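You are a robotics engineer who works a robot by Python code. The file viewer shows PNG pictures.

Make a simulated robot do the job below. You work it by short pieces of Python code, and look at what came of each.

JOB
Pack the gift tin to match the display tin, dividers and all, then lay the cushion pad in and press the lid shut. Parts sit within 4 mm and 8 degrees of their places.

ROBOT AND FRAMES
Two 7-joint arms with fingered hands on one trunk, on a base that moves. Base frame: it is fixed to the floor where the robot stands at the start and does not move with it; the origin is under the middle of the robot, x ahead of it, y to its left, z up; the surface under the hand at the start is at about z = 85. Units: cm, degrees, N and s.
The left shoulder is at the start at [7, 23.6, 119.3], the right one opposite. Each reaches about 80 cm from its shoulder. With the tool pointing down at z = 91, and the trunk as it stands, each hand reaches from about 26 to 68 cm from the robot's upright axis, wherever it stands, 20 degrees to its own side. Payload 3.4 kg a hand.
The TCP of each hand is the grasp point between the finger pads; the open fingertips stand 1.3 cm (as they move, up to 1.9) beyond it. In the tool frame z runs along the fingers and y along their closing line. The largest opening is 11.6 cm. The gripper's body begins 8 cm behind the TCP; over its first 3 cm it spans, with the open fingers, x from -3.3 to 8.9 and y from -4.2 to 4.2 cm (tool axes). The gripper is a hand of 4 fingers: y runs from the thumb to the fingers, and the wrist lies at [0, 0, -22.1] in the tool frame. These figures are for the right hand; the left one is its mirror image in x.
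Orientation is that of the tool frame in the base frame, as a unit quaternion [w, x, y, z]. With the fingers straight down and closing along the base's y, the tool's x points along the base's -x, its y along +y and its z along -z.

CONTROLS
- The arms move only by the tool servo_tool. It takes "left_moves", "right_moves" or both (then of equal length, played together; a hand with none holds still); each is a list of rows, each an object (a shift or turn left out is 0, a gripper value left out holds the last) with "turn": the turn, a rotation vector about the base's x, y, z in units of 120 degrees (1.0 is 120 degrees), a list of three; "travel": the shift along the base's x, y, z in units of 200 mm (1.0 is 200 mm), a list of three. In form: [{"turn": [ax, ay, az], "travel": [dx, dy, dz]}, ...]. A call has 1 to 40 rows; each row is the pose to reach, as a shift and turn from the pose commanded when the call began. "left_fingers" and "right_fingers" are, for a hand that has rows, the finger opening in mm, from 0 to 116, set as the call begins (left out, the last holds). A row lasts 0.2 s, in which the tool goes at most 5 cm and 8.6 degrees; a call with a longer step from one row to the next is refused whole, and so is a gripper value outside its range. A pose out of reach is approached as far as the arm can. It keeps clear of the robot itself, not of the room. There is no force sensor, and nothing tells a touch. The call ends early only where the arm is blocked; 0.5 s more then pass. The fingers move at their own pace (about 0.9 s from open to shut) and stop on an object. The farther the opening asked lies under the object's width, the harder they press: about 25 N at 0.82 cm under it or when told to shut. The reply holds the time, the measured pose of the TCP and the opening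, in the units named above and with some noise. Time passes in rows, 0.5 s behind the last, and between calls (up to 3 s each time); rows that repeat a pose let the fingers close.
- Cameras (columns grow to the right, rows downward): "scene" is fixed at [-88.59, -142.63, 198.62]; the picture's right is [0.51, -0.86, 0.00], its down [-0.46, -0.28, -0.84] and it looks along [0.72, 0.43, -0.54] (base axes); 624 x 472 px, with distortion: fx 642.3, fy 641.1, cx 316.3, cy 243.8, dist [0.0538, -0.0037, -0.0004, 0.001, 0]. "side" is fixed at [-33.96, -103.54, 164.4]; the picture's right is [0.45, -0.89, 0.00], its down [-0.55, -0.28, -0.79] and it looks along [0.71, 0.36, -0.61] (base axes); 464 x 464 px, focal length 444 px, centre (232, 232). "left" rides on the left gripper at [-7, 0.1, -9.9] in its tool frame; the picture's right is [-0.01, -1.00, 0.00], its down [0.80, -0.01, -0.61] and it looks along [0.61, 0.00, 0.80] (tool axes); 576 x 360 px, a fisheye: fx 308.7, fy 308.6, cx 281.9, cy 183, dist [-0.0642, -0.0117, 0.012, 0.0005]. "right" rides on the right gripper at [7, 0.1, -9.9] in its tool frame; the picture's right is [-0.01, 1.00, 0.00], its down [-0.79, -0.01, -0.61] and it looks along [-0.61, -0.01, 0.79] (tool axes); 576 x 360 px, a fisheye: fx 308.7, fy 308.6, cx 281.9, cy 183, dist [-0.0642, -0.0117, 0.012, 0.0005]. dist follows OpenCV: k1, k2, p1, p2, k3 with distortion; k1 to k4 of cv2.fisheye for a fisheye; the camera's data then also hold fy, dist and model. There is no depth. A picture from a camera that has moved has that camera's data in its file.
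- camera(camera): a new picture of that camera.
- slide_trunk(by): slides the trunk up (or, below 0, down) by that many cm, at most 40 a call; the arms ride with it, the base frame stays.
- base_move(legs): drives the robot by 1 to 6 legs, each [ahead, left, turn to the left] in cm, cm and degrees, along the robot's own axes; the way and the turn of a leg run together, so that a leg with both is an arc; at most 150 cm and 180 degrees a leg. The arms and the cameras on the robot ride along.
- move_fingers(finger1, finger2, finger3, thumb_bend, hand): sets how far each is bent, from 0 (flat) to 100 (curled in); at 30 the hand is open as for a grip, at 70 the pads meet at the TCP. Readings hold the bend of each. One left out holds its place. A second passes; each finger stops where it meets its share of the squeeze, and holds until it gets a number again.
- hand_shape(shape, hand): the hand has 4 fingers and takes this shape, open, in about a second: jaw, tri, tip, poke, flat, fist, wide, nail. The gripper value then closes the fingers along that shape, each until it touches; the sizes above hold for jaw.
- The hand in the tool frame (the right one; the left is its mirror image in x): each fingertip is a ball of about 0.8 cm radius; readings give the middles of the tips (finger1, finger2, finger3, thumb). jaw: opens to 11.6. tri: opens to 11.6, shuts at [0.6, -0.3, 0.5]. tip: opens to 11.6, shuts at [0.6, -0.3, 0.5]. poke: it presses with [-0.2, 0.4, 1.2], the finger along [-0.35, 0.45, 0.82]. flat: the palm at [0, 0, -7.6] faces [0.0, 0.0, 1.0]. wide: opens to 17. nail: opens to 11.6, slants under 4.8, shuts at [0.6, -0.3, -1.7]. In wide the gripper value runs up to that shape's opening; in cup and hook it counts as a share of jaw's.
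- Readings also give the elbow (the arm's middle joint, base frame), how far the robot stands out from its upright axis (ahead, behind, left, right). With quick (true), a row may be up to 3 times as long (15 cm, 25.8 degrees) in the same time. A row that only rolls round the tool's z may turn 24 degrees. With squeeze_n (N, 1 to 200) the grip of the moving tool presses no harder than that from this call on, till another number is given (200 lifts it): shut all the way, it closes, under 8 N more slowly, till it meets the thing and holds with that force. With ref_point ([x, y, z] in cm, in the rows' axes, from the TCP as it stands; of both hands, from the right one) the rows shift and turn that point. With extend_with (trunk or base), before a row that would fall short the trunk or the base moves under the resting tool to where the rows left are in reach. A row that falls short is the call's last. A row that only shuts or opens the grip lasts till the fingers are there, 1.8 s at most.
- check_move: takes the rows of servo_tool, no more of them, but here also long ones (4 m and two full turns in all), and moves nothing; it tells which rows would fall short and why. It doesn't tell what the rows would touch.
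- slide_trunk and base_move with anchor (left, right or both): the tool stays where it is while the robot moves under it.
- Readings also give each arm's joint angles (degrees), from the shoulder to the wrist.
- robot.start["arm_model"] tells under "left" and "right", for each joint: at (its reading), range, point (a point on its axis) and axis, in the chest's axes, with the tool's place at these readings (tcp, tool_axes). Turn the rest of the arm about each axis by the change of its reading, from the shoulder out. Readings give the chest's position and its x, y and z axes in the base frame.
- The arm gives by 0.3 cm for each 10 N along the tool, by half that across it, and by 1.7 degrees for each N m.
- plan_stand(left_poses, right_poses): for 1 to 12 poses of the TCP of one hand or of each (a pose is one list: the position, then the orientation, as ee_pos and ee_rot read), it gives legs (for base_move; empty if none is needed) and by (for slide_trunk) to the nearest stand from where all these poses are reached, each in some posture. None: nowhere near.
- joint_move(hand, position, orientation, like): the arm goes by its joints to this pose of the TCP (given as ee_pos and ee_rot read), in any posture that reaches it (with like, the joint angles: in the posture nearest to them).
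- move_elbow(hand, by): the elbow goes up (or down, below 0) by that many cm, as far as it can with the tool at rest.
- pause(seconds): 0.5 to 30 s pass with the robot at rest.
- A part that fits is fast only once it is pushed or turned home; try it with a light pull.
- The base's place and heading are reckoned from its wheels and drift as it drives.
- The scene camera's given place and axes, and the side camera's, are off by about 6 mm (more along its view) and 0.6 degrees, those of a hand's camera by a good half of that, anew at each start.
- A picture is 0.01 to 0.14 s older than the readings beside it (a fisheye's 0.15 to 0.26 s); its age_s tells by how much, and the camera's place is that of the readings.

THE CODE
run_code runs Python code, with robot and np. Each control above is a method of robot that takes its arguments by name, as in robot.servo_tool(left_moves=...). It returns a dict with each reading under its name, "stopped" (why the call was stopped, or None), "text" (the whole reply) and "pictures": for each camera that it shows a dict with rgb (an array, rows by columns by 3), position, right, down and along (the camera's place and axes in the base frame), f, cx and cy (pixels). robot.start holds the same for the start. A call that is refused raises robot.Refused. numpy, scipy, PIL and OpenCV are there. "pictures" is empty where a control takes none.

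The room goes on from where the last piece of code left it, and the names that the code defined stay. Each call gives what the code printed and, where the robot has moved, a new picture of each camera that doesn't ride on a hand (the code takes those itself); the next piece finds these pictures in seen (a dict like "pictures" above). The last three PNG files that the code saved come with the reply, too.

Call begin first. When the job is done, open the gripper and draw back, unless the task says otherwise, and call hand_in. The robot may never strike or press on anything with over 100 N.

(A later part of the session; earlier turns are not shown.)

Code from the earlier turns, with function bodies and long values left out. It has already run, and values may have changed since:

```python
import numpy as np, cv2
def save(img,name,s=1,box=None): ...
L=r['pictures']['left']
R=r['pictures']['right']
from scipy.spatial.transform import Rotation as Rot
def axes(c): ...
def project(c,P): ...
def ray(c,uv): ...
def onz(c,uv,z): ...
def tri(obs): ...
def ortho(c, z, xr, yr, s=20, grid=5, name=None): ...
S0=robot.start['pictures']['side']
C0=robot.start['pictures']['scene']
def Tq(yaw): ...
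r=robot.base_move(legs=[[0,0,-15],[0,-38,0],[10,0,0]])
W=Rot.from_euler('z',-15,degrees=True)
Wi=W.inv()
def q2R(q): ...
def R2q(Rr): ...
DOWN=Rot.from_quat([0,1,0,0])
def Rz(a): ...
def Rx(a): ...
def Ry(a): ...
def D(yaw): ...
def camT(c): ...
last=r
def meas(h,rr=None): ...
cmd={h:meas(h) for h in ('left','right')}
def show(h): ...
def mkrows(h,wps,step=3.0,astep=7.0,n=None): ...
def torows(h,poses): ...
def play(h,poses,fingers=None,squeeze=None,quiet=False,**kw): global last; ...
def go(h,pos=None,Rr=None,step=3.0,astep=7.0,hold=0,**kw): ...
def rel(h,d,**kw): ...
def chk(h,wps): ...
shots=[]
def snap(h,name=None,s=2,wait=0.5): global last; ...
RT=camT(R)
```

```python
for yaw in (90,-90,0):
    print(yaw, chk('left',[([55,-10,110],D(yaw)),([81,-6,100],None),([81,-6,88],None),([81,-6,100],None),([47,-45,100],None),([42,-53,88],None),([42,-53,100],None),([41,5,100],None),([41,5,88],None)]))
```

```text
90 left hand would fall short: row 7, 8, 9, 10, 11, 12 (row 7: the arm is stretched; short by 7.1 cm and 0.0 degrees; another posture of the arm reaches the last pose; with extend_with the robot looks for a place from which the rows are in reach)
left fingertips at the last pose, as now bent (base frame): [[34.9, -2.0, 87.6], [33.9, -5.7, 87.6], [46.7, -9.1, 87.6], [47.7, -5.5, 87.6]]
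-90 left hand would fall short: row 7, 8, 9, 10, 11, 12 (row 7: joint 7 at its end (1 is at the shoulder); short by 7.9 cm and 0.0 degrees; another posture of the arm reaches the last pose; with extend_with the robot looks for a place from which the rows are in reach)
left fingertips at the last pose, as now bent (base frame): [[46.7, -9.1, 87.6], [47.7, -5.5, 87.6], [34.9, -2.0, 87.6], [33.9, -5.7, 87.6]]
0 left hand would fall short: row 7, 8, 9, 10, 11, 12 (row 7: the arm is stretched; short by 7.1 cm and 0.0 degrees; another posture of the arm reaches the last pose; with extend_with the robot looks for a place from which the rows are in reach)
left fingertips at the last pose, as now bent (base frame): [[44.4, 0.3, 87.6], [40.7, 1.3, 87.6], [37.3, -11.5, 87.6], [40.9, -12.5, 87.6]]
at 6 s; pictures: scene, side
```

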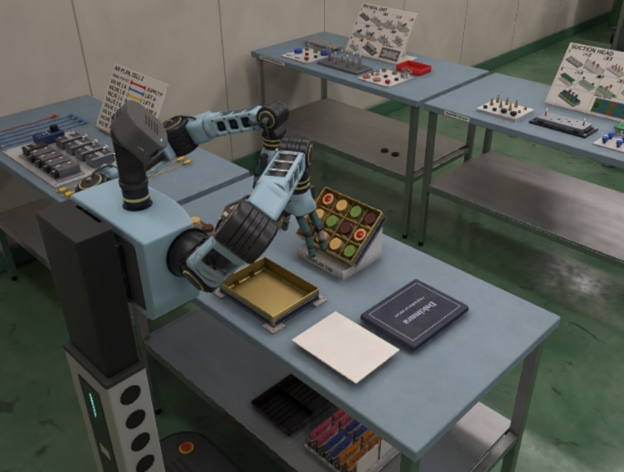

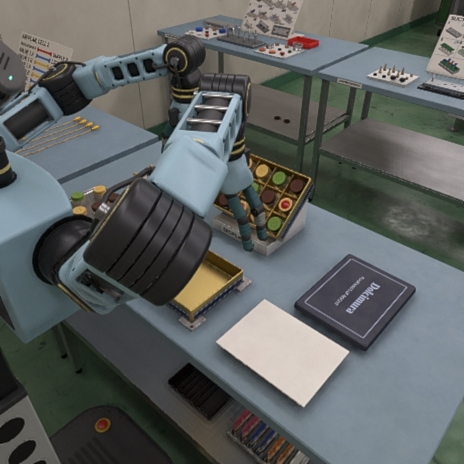

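```python
def resync():
    for h in ('left','right'): cmd[h]=meas(h)
def basepose():
    x,y,hd=last['robot x, y, heading']; return np.round(Wi.apply([x,y,0])[:2],2), hd+15
last=robot.base_move(legs=[[2.5,0,0],[0,0,-25]]); print(last['text']); last=robot.pause(seconds=1); resync(); print(basepose()); show('left'); show('right')
for yaw in (90,-90,0):
    print(yaw, chk('left',[([55,-30,110],D(yaw)),([81,-7,100],None),([81,-7,88],None),([81,-7,100],None),([47,-45,100],None),([42,-53,88],None),([42,-53,100],None),([47,-38,88],None)]))
```

```text
t: 8.5
left_ee_pos: [35.87, -70.21, 116.08]
left_ee_rot: [-0.001, 0.332, 0.943, 0.001]
left_opening: 11.6
left_shape: jaw
left_bend: [30.0, 30.0, 30.0, 30.0]
left_fingertips: [[-1.94, 6.49, 0.45], [1.95, 6.51, 0.44], [1.91, -6.55, 0.45], [-1.96, -6.6, 0.47]]
left_joint angles: [108.3, 4.3, -78.7, 70.6, -76.3, 107.6, -19.7]
left_elbow: [42.61, -41.91, 128.68]
right_ee_pos: [7.79, -79.89, 118.53]
right_ee_rot: [-0.001, 0.332, 0.943, 0.001]
right_opening: 11.6
right_shape: jaw
right_bend: [30.0, 30.0, 30.0, 30.0]
right_fingertips: [[1.86, 6.7, 0.5], [-1.94, 6.65, 0.54], [-1.91, -6.65, 0.45], [1.96, -6.57, 0.47]]
right_joint angles: [20.9, 133.4, 10.6, 126.3, -37.0, 90.2, 122.1]
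right_elbow: [-22.21, -74.33, 138.06]
trunk travel left (down, up): [-70.0, 24.0]
robot x, y, heading: [2.43, -39.22, -38.5]
stands out: [55.0, 26.3, 29.6, 50.9]
chest position: [2.74, -39.26, 119.28]
chest axes: [[0.779, -0.627, -0.002], [0.627, 0.779, 0.0009], [0.001, -0.0019, 1.0]]
(array([ 12.5 , -37.26]), -23.5)
left pos [ 52.81 -58.59 116.08] err [0. 0. 0.] rot err [0. 0. 0.] open 11.6 j [108.3, 4.2, -78.7, 70.6, -76.3, 107.6, -19.7] elbow [ 52.  -29.5 128.7] stop None
right pos [ 28.1  -75.19 118.45] err [0. 0. 0.] rot err [0. 0. 0.] open 11.6 j [20.9, 133.4, 10.6, 126.3, -37.0, 90.2, 122.1] elbow [ -2.1 -77.8 138.1] stop None
90 every row is in reach
left fingertips at the last pose, as now bent (base frame): [[29.6, -45.1, 87.5], [28.6, -48.8, 87.5], [41.4, -52.2, 87.5], [42.4, -48.5, 87.5]]
-90 every row is in reach
left fingertips at the last pose, as now bent (base frame): [[41.4, -52.2, 87.5], [42.4, -48.5, 87.5], [29.6, -45.1, 87.5], [28.6, -48.8, 87.5]]
0 every row is in reach
left fingertips at the last pose, as now bent (base frame): [[39.0, -42.8, 87.5], [35.4, -41.8, 87.5], [32.0, -54.5, 87.5], [35.6, -55.5, 87.5]]
at 9 s; pictures: scene, side
```

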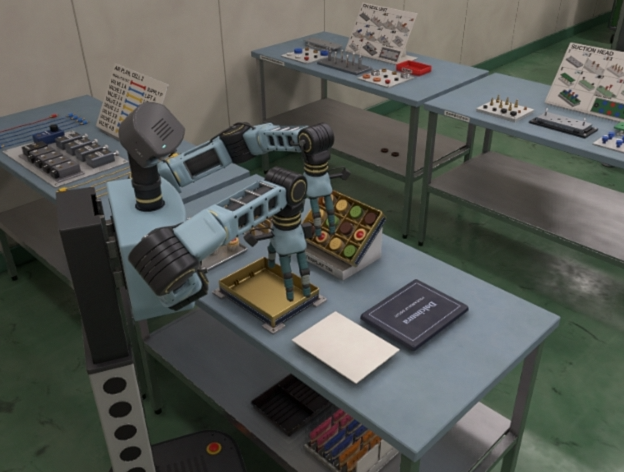

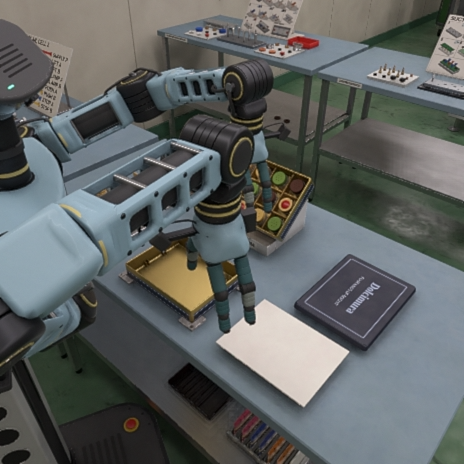

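```python
go('left',[52,-45,106],D(0)); t0=snap('left','a.png')
go('left',[47,-51,104],D(-90)); t1=snap('left','b.png')
go('left',[47,-39,104],D(0)); t1b=snap('left')
go('left',[47,-39,104],D(90)); t2=snap('left','c.png')
for c in (t0,t1,t2):
    p,Rr=c['tcp']; print(np.round(Rr.inv().apply(c['position']-p),3), np.round(Rr.inv().apply(axes(c)),4).tolist())
```

```text
left pos [ 51.93 -45.04 105.89] err [-0.07 -0.04 -0.11] rot err [-0.01  0.11  0.07] open 11.6 j [106.5, 36.8, -91.0, 113.9, -74.4, 92.7, 11.3] elbow [ 55.  -14.5 126. ] stop None
left pos [ 46.73 -50.84 103.95] err [-0.27  0.16 -0.05] rot err [-0.14 -0.18  0.14] open 11.6 j [100.2, 22.8, -87.4, 110.5, -79.2, 92.7, -68.0] elbow [ 55.6 -21.6 124.4] stop None
left pos [ 46.87 -38.77 103.99] err [-0.13  0.23 -0.01] rot err [-0.01  0.11 -0.06] open 11.6 j [105.6, 48.7, -90.5, 133.5, -74.7, 91.0, 18.7] elbow [ 54.   -8.9 124.8] stop None
left pos [ 46.98 -38.98 103.99] err [-0.02  0.02 -0.01] rot err [ 0.32  0.04 -0.11] open 11.6 j [112.5, 48.2, -97.3, 133.3, -72.5, 87.1, 107.4] elbow [ 53.5  -9.1 127. ] stop None
[-7.042 -0.013 -9.934] [[-0.0096, -0.9999, 0.0004], [0.7947, -0.0078, -0.6069], [0.607, -0.0055, 0.7947]]
[-7.045  0.28  -9.802] [[-0.007, -1.0, 0.0004], [0.7931, -0.0058, -0.6091], [0.609, -0.0039, 0.7931]]
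[-7.186  0.069 -9.8  ] [[-0.0086, -0.9999, 0.0017], [0.7942, -0.008, -0.6077], [0.6076, -0.0039, 0.7942]]
at 23 s; pictures: scene, side, a.png, b.png, c.png
```

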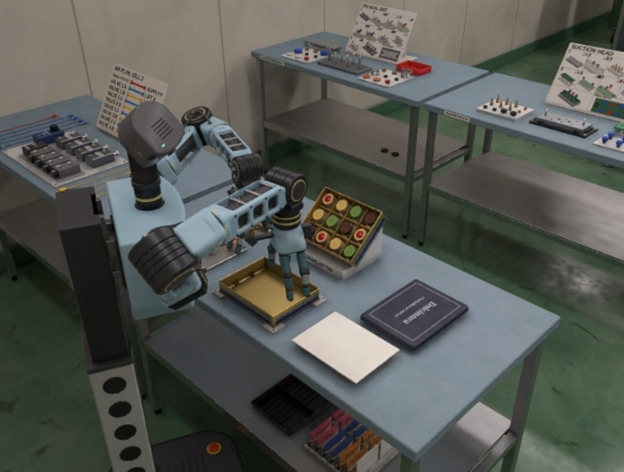

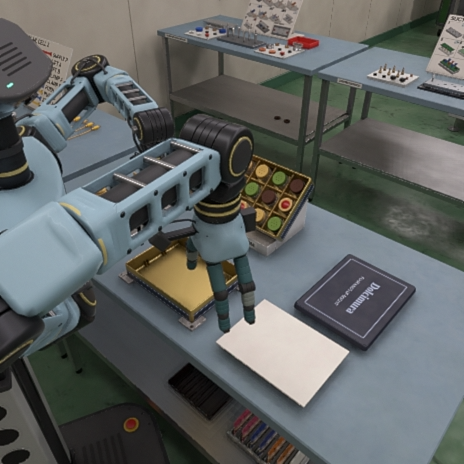

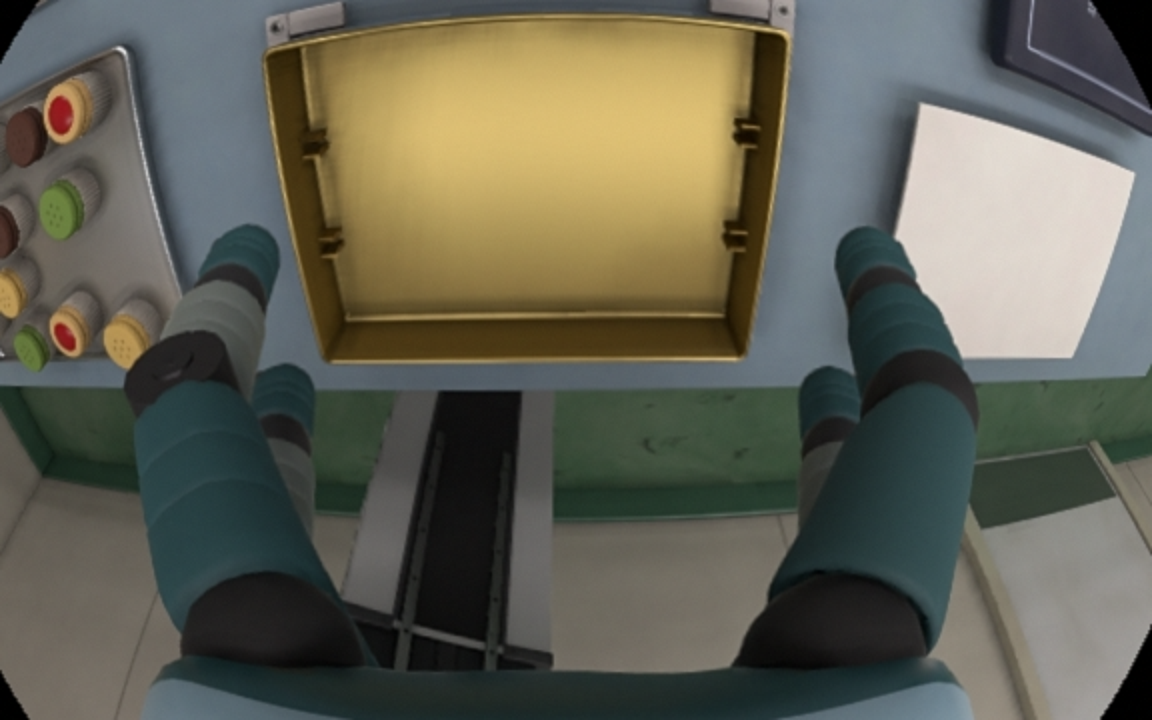

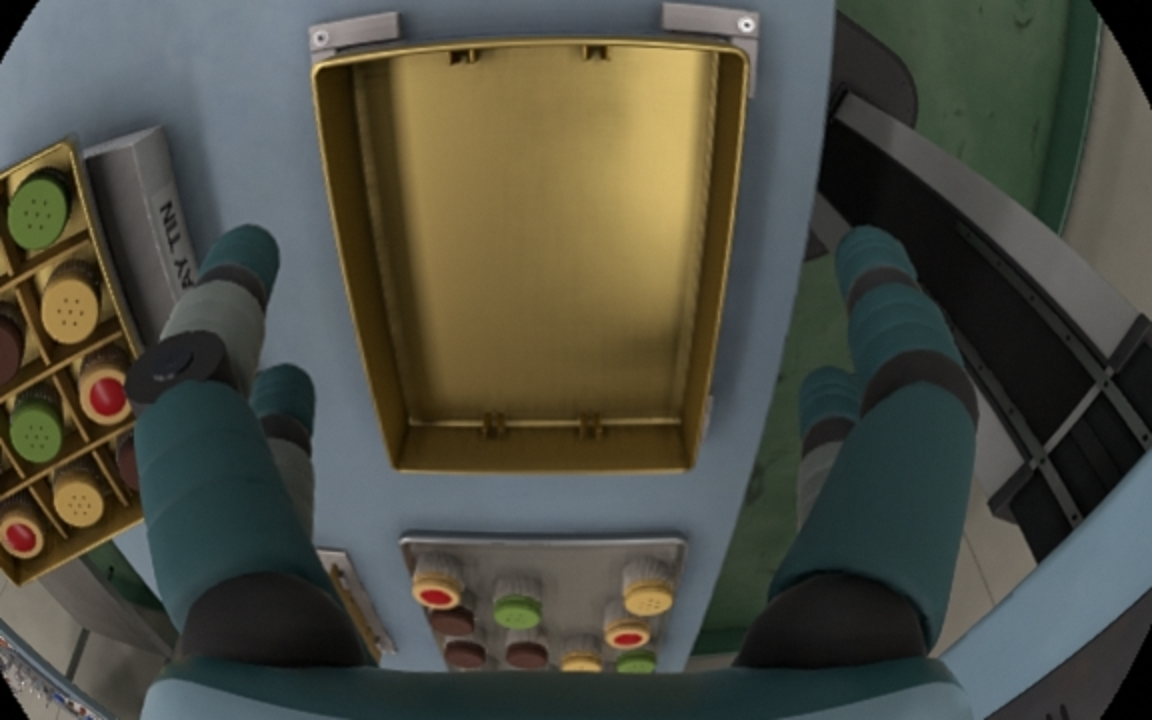

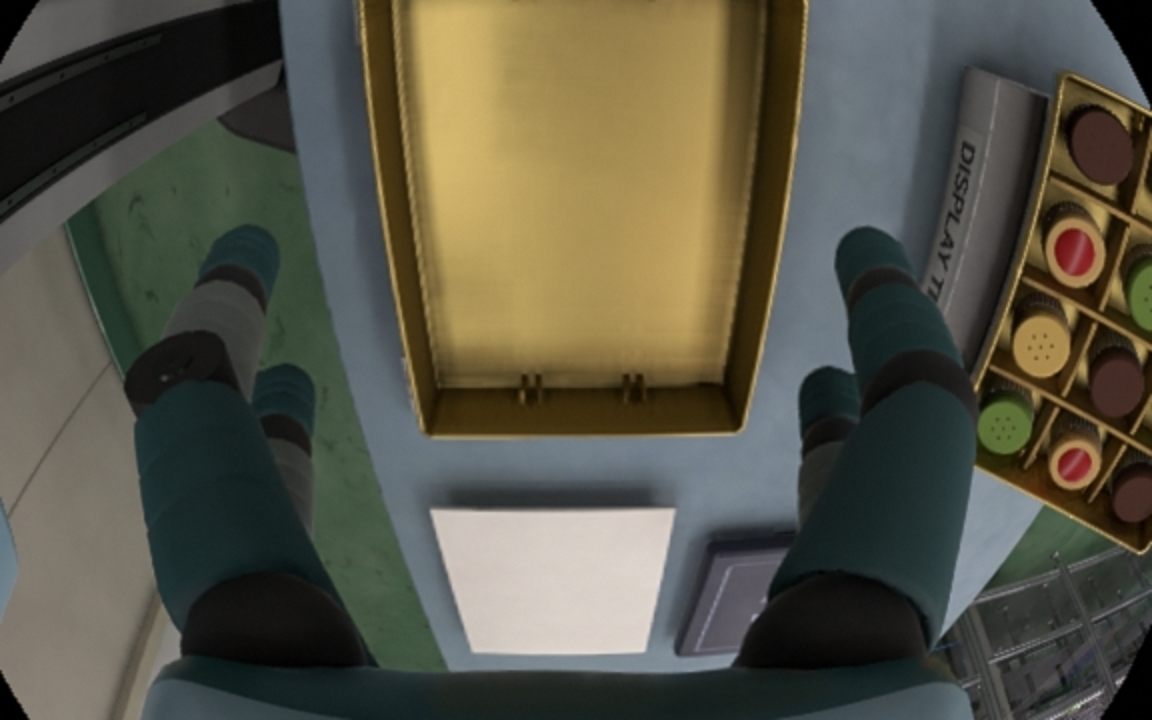

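```python
import time
t=time.time()
P=[];Q=[];CP=[];CR=[];ims=[]
for i in range(12):
    last=robot.pause(seconds=0.5); p,Rr=meas('left'); P.append(p-cmd['left'][0]); Q.append((Rr*cmd['left'][1].inv()).as_rotvec(degrees=True))
    c=camT(robot.camera(camera='left')['pictures']['left']); CP.append(cmd['left'][1].inv().apply(c['position']-cmd['left'][0])); CR.append(cmd['left'][1].inv().apply(axes(c)).ravel()); ims.append(c['rgb'])
print(time.time()-t)
np.set_printoptions(precision=3,suppress=True,linewidth=160)
print(np.array(P)); print(np.mean(P,0),np.std(P,0)); print(np.mean(Q,0),np.std(Q,0)); print(np.array(CP)); print(np.mean(CP,0),np.std(CP,0)); print(np.mean(CR,0),np.std(CR,0))
m=np.mean(ims,0); print(np.std(np.array(ims,float),0).mean())
save(m.astype(np.uint8),'a.png',8,(230,160,360,230)); save(ims[0],'b.png',8,(230,160,360,230))
```

```text
27.27479839324951
[[-0.021  0.021 -0.01 ]
 [-0.021  0.021 -0.01 ]
 [-0.021  0.021 -0.01 ]
 [-0.021  0.021 -0.01 ]
 [-0.021  0.021 -0.01 ]
 [-0.021  0.021 -0.01 ]
 [-0.021  0.021 -0.01 ]
 [-0.021  0.021 -0.01 ]
 [-0.021  0.021 -0.01 ]
 [-0.023  0.031 -0.01 ]
 [-0.021  0.021 -0.01 ]
 [-0.021  0.021 -0.01 ]]
[-0.021  0.022 -0.01 ] [0.001 0.003 0.   ]
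[ 0.3    0.203 -0.114] [0. 0. 0.]
[[-7.154  0.058 -9.83 ]
 [-7.154  0.058 -9.83 ]
 [-7.154  0.058 -9.83 ]
 [-7.154  0.058 -9.83 ]
 [-7.154  0.058 -9.83 ]
 [-7.154  0.058 -9.83 ]
 [-7.154  0.058 -9.83 ]
 [-7.154  0.058 -9.83 ]
 [-7.154  0.058 -9.83 ]
 [-7.154  0.058 -9.83 ]
 [-7.154  0.058 -9.83 ]
 [-7.154  0.058 -9.83 ]]
[-7.154  0.058 -9.83 ] [0. 0. 0.]
[-0.006 -1.     0.002  0.798 -0.007 -0.603  0.603 -0.002  0.798] [0. 0. 0. 0. 0. 0. 0. 0. 0.]
2.707460203137998
at 29 s; pictures: scene, side, a.png, b.png
```

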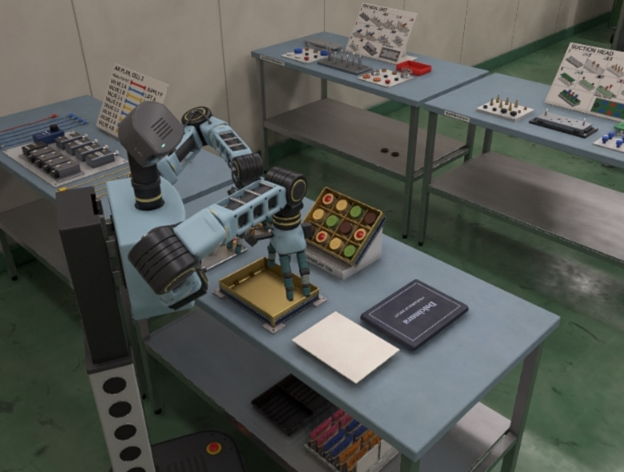

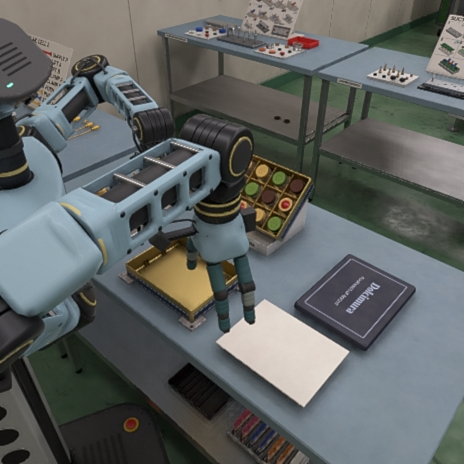

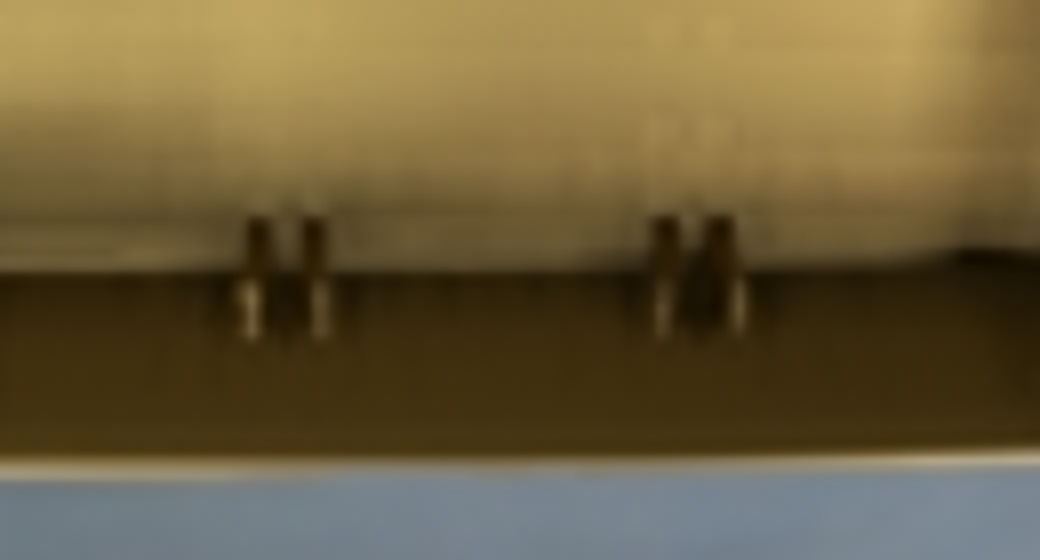

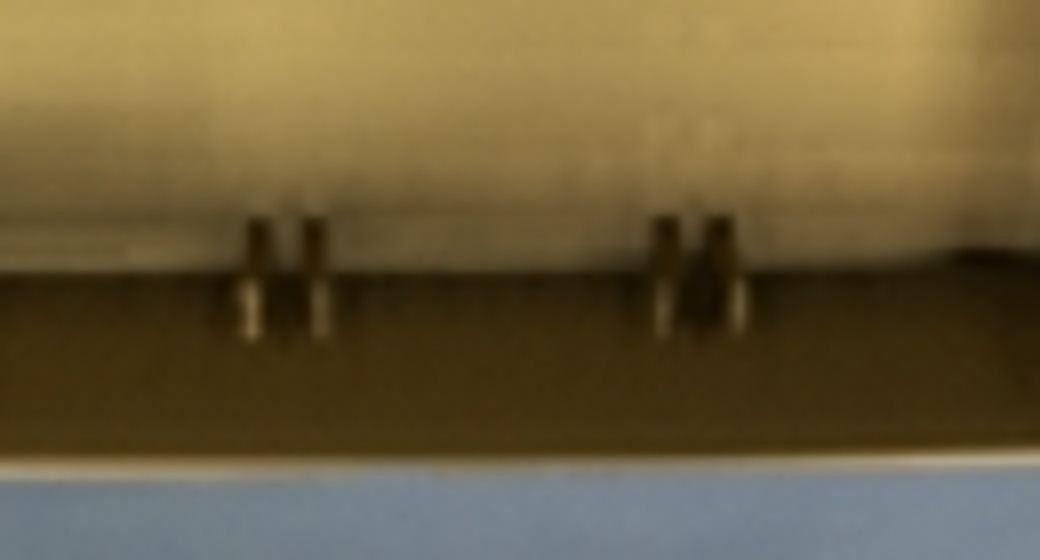

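```python
go('left',[60,-25,106],D(90)); 
go('left',[72,-8,104],D(90)); k0=snap('left','a.png')
go('left',[76,-8,102],D(0)); k1=snap('left','b.png')
go('left',[72,-12,102],D(-90)); k2=snap('left','c.png')
for c in (t0,t1,t1b,t2,k0,k1,k2):
    p,Rr=c['cmd']; p2,R2=c['tcp']; print(np.round(Rr.inv().apply(c['position']-p),3), np.round(Rr.inv().apply(axes(c)),4).ravel(), Rr.inv().apply(p2-p))
```

```text
left pos [ 59.91 -24.81 105.95] err [-0.09  0.19 -0.05] rot err [ 0.3   0.2  -0.11] open 11.6 j [111.2, 77.0, -96.0, 122.0, -78.2, 100.1, 69.4] elbow [ 46.7   2.4 122.5] stop None
left pos [ 71.83  -7.85 104.07] err [-0.17  0.15  0.07] rot err [ 0.05  0.25 -0.11] open 11.6 j [104.7, 84.5, -93.9, 89.8, -88.6, 100.9, 29.1] elbow [ 44.3   4.1 120.7] stop None
left pos [ 75.83  -7.92 102.08] err [-0.17  0.08  0.08] rot err [ 0.01 -0.11  0.05] open 11.6 j [97.6, 77.3, -90.8, 77.8, -89.8, 96.7, -65.7] elbow [ 46.8   2.1 120.8] stop None
left pos [ 71.96 -11.78 102.02] err [-0.04  0.22  0.02] rot err [ 0.    0.   -0.11] open 11.6 j [94.3, 81.5, -87.2, 93.0, -89.0, 97.1, -144.7] elbow [ 45.4   3.3 120.7] stop None
[-7.013  0.135 -9.76 ] [-0.011 -1.     0.     0.793 -0.009 -0.609  0.609 -0.006  0.793] [0.048 0.137 0.16 ]
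[-6.858 -0.004 -9.78 ] [-0.009 -1.     0.004  0.795 -0.01  -0.607  0.607 -0.003  0.795] [ 0.162 -0.27   0.04 ]
[-6.952  0.233 -9.8  ] [-0.008 -1.     0.002  0.793 -0.008 -0.609  0.609 -0.003  0.793] [0.129 0.23  0.   ]
[-7.152  0.068 -9.83 ] [-0.007 -1.     0.002  0.798 -0.007 -0.603  0.603 -0.002  0.798] [-0.021  0.021  0.01 ]
[ -7.015   0.219 -10.14 ] [-0.005 -1.     0.001  0.798 -0.004 -0.603  0.603 -0.003  0.798] [-0.156  0.162 -0.07 ]
[-6.885  0.155 -9.86 ] [-0.011 -1.     0.     0.797 -0.009 -0.604  0.604 -0.006  0.797] [ 0.197  0.079 -0.11 ]
[-6.982  0.038 -9.84 ] [-0.01  -1.    -0.002  0.795 -0.007 -0.607  0.607 -0.007  0.795] [ 0.223 -0.04  -0.02 ]
at 42 s; pictures: scene, side, a.png, b.png, c.png
```

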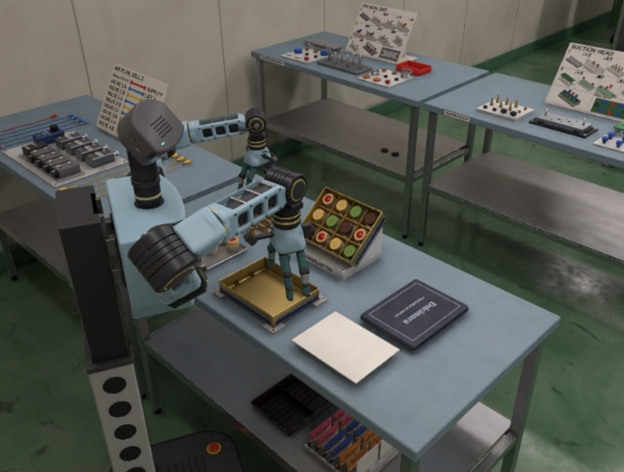

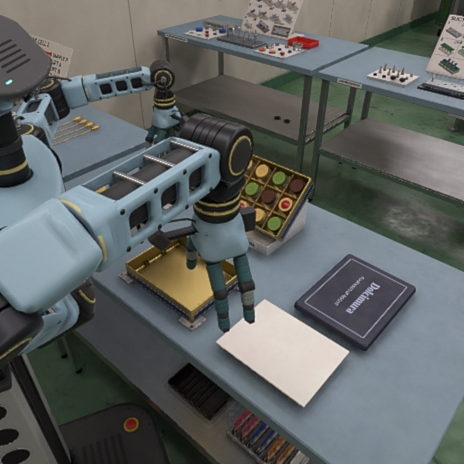

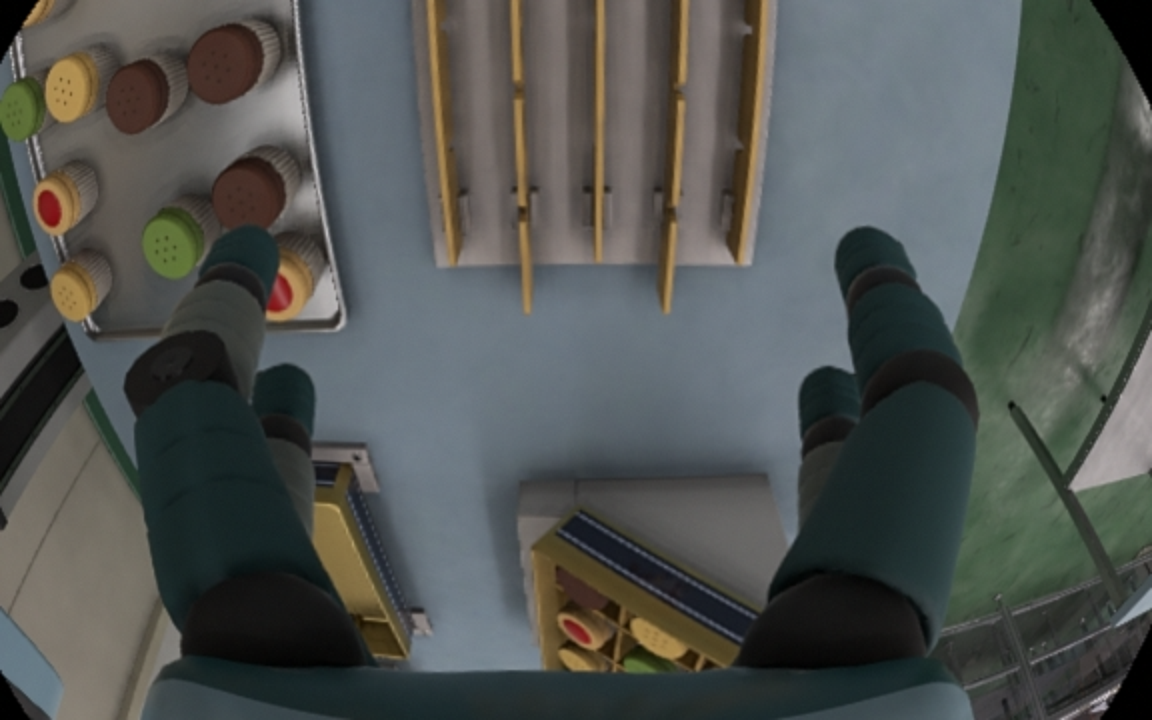

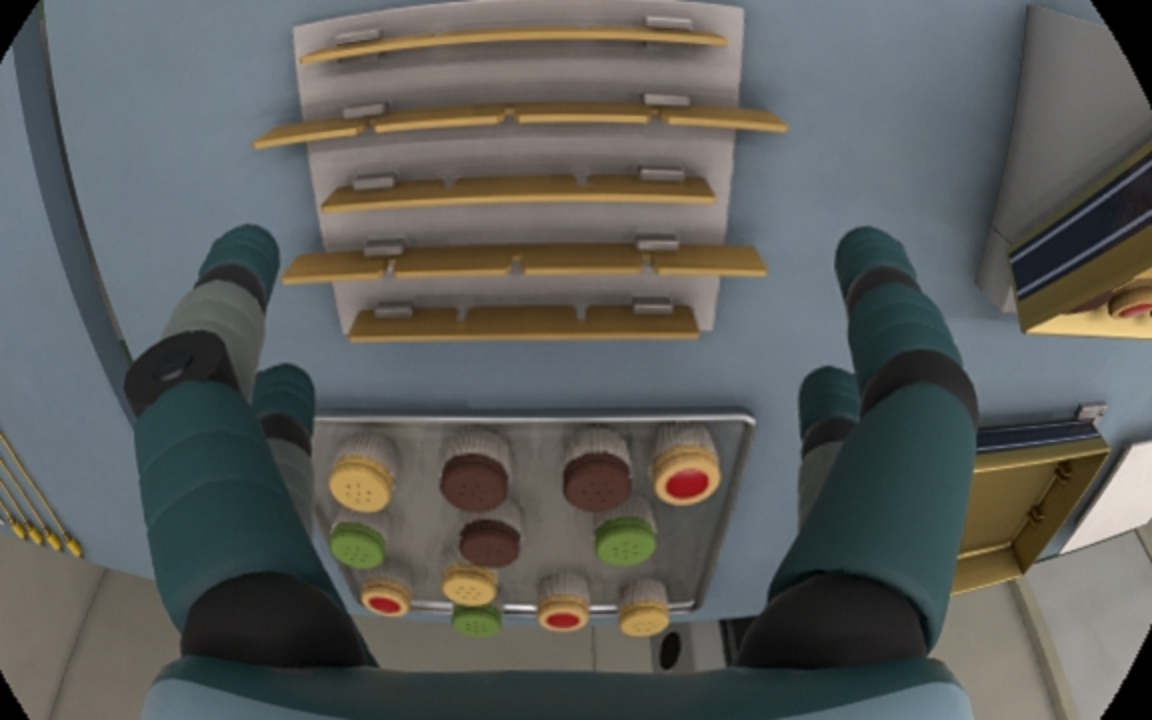

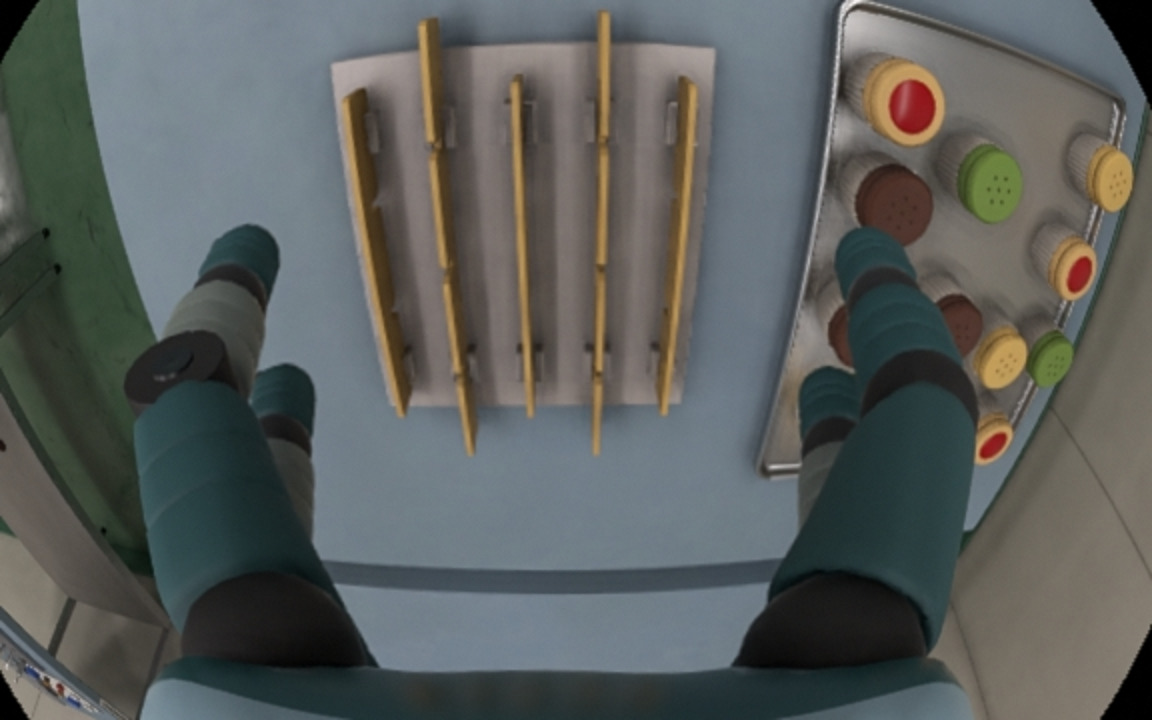

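```python
go('left',[66,-8,104],D(-45)); k3=snap('left')
go('left',[66,-8,102],D(0)); k4=snap('left','a.png')
print(chk('left',[([72,-8,102],Ry(-25)*DOWN),([68,-18,102],Rx(-25)*DOWN),([68,2,102],Rx(25)*DOWN),([66,-4,104],D(90))]))
go('left',[72,-8,102],Ry(-25)*DOWN); k5=snap('left','b.png')
go('left',[69,-1,102],Rx(-25)*DOWN); k6=snap('left')
go('left',[69,-15,102],Rx(25)*DOWN); k7=snap('left','c.png')
go('left',[65,-3,103],D(90)); k8=snap('left')
```

```text
left pos [ 66.02  -8.01 103.94] err [ 0.02 -0.01 -0.06] rot err [-0.17 -0.19 -0.16] open 11.6 j [94.2, 95.9, -82.7, 106.7, -87.0, 100.8, -100.2] elbow [ 39.7   7.  120. ] stop None
left pos [ 65.83  -7.85 102.08] err [-0.17  0.15  0.08] rot err [-0.03  0.23  0.05] open 11.6 j [89.8, 96.3, -82.1, 107.1, -87.7, 97.4, -55.3] elbow [ 39.2   7.2 120.1] stop None
every row is in reach
left fingertips at the last pose, as now bent (base frame): [[56.8, -17.2, 103.5], [55.8, -20.9, 103.5], [68.5, -24.3, 103.5], [69.5, -20.6, 103.5]]
left pos [ 71.8   -7.93 102.07] err [-0.2   0.07  0.07] rot err [0.1  0.22 0.09] open 11.6 j [88.9, 102.9, -83.9, 116.0, -102.8, 74.7, -51.4] elbow [ 36.7   8.1 120. ] stop None
left pos [ 68.76  -0.72 102.05] err [-0.24  0.28  0.05] rot err [-0.15 -0.06 -0.05] open 11.6 j [88.9, 99.0, -84.3, 78.4, -65.6, 92.6, -85.2] elbow [ 38.2   7.3 119.9] stop None
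left pos [ 68.84 -14.83 102.1 ] err [-0.16  0.17  0.1 ] rot err [0.03 0.08 0.3 ] open 11.6 j [86.6, 69.9, -81.9, 102.4, -105.2, 115.5, -37.6] elbow [ 49.3  -0.4 119.5] stop None
left pos [ 64.96  -2.77 103.03] err [-0.04  0.23  0.03] rot err [ 0.25 -0.05  0.21] open 11.6 j [84.1, 102.5, -75.2, 104.8, -86.6, 98.5, 26.7] elbow [ 36.7   8.1 120.5] stop None
at 58 s; pictures: scene, side, a.png, b.png, c.png
```

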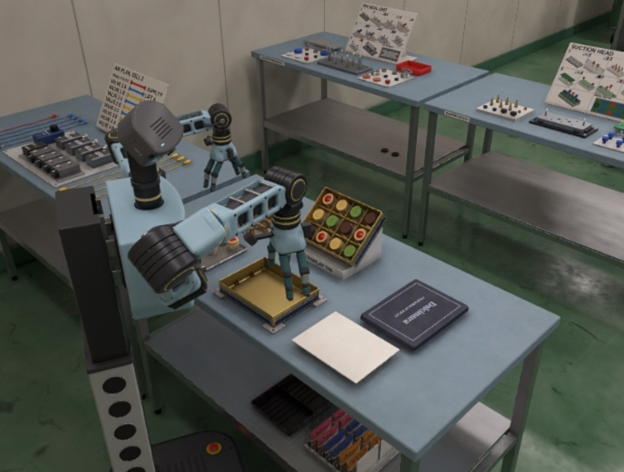

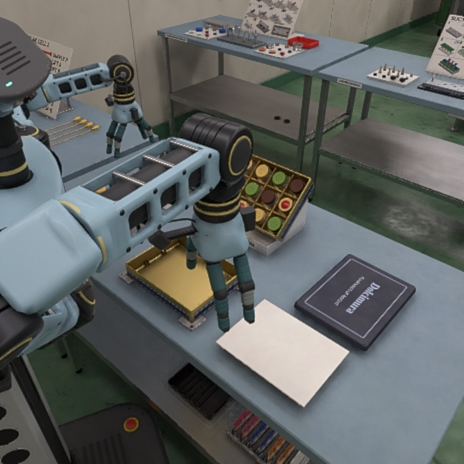

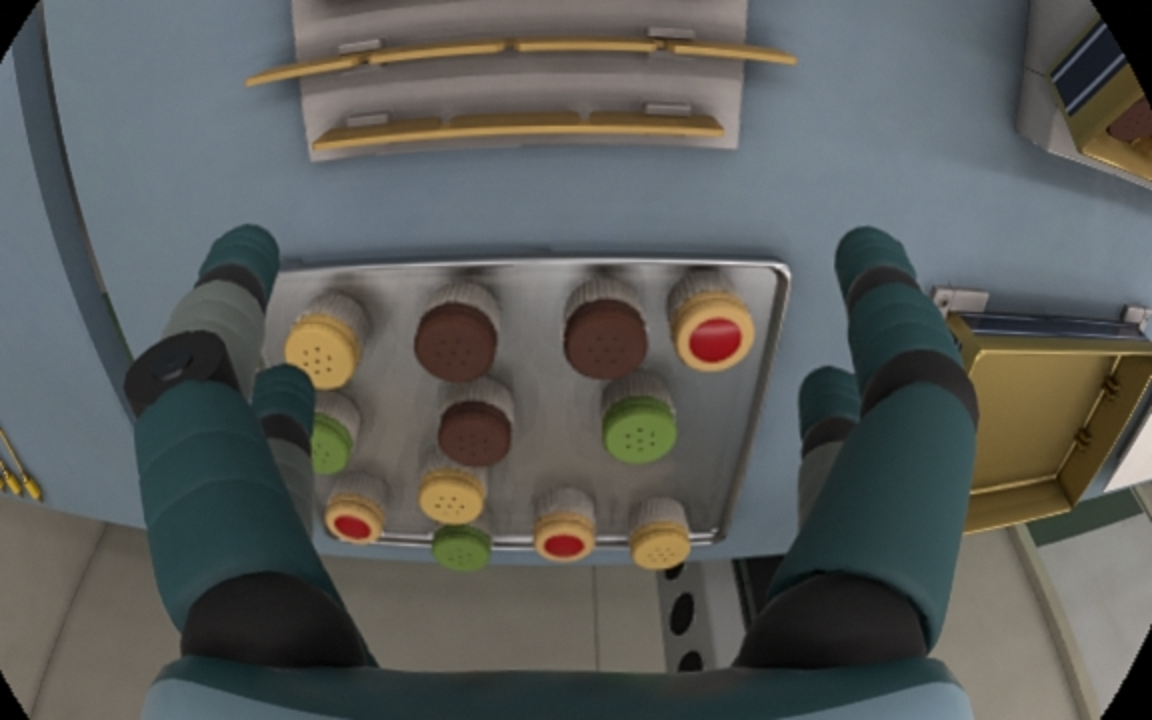

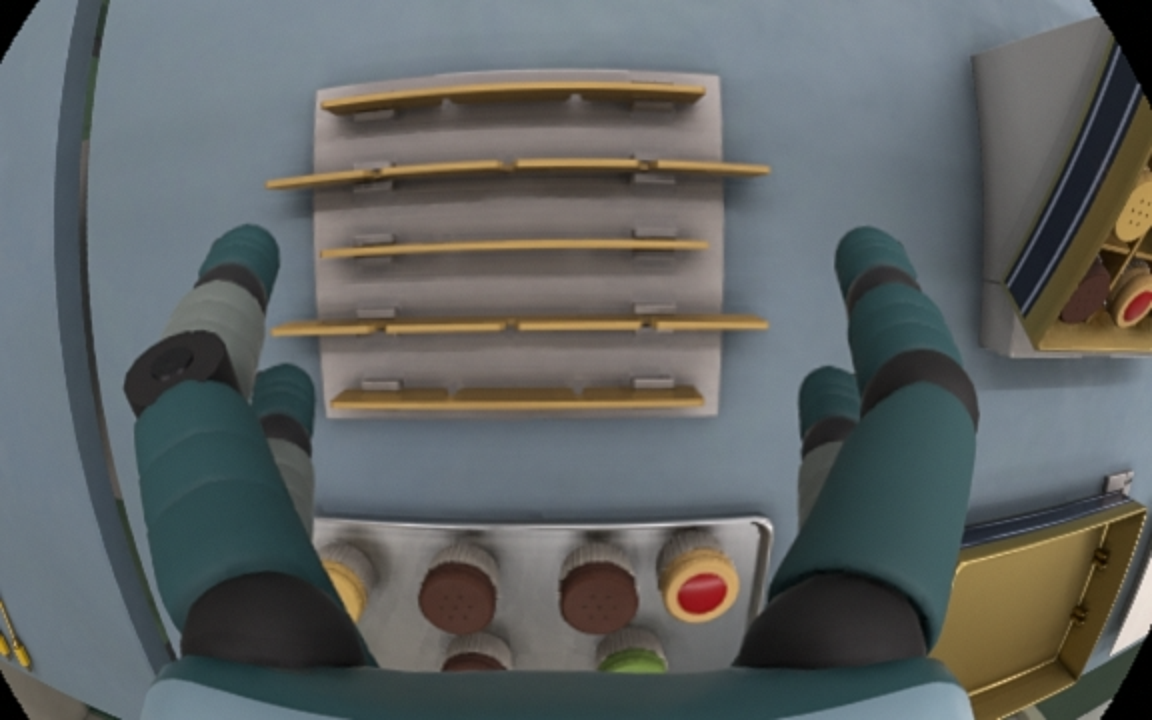

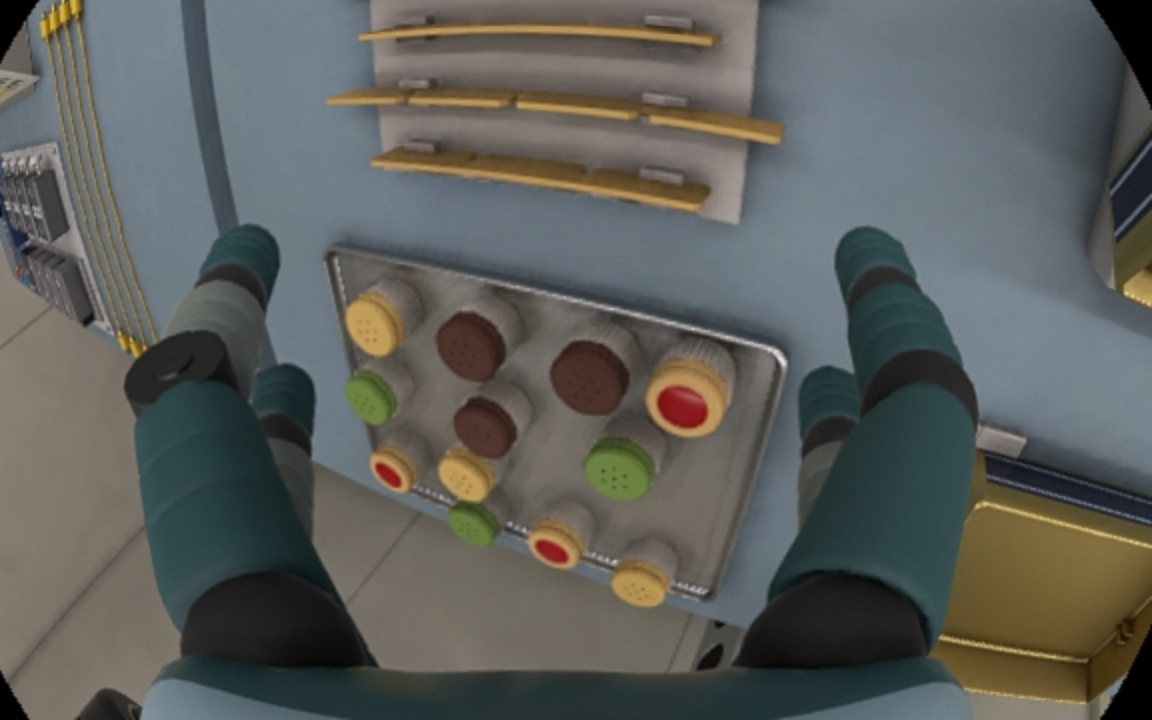

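```python
from scipy import ndimage as ndi
from scipy.optimize import least_squares
def px2(x,y): return (x/2-0.25,y/2-0.25)
MOUNT={'left':(np.array([-7.0,0.1,-9.9]),Rot.from_matrix(np.mean([c['cmd'][1].inv().apply(axes(c)) for c in (t0,t1,t1b,t2,k0,k1,k2,k3,k4,k5,k6,k7,k8)],0).T))}
def fix(c,mount=None,d=None):
    mp,mR=mount or MOUNT[c['hand']]
    p,Rr=c['cmd']
    if d is not None: p=p+d[:3]; Rr=Rot.from_rotvec(np.radians(d[3:]))*Rr
    c2=dict(c); c2['position']=p+Rr.apply(mp); M=(Rr*mR).as_matrix()
    c2['right'],c2['down'],c2['along']=M[:,0],M[:,1],M[:,2]
    return c2
print(tri([(fix(k4),px2(714,340)),(fix(k2),px2(912,105)),(fix(k7),px2(683,407))]))
print(tri([(fix(k4),px2(640,437)),(fix(k2),px2(998,190)),(fix(k7),px2(617,478))]))
B0={'J1':(714,340),'G1':(640,437),'Y1':(317,360),'C1':(454,348),'C2':(607,345),'C3':(474,440),'G2':(322,451),'Y2':(450,502),'J2':(351,527),'G3':(461,552),'J3':(563,546),'Y3':(662,551)}
BP={k:onz(fix(k4),px2(*v),89.3) for k,v in B0.items()}
for k,v in BP.items(): print(k,v)
def patch(c,P,half=2.5,s=20):
    g=np.arange(-half*s,half*s+1)/s
    X,Y=np.meshgrid(P[0]-g,P[1]-g,indexing='ij'); uv=project(c,np.stack([X,Y,np.full_like(X,P[2])],-1)).astype(np.float32)
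    return cv2.remap(c['rgb'],uv[...,0],uv[...,1],cv2.INTER_CUBIC)
KS=[k0,k1,k2,k3,k4,k5,k6,k7,k8,t0,t1]
rows=[np.hstack([patch(fix(c),BP[k]) for k in BP]) for c in KS]
save(np.vstack(rows),'a.png')
```

```text
(array([ 56.795, -15.199,  88.348]), [array([ 0.6, -0.9]), array([1.9, 2.7]), array([ 1.6, -1. ])])
(array([ 50.421, -12.147,  88.402]), [array([ 0.4, -0.1]), array([0.9, 1.3]), array([ 0.8, -1. ])])
J1 [ 57.353 -14.857  89.3  ]
G1 [ 51.276 -11.944  89.3  ]
Y1 [56.051  4.047 89.3  ]
C1 [56.78 -3.   89.3 ]
C2 [57.    -9.947 89.3  ]
C3 [50.966 -3.436 89.3  ]
G2 [49.704  5.433 89.3  ]
Y2 [45.886 -1.544 89.3  ]
J2 [42.815  5.393 89.3  ]
G3 [40.841 -1.593 89.3  ]
J3 [41.797 -8.084 89.3  ]
Y3 [ 41.106 -14.367  89.3  ]
at 58 s; pictures: a.png
```

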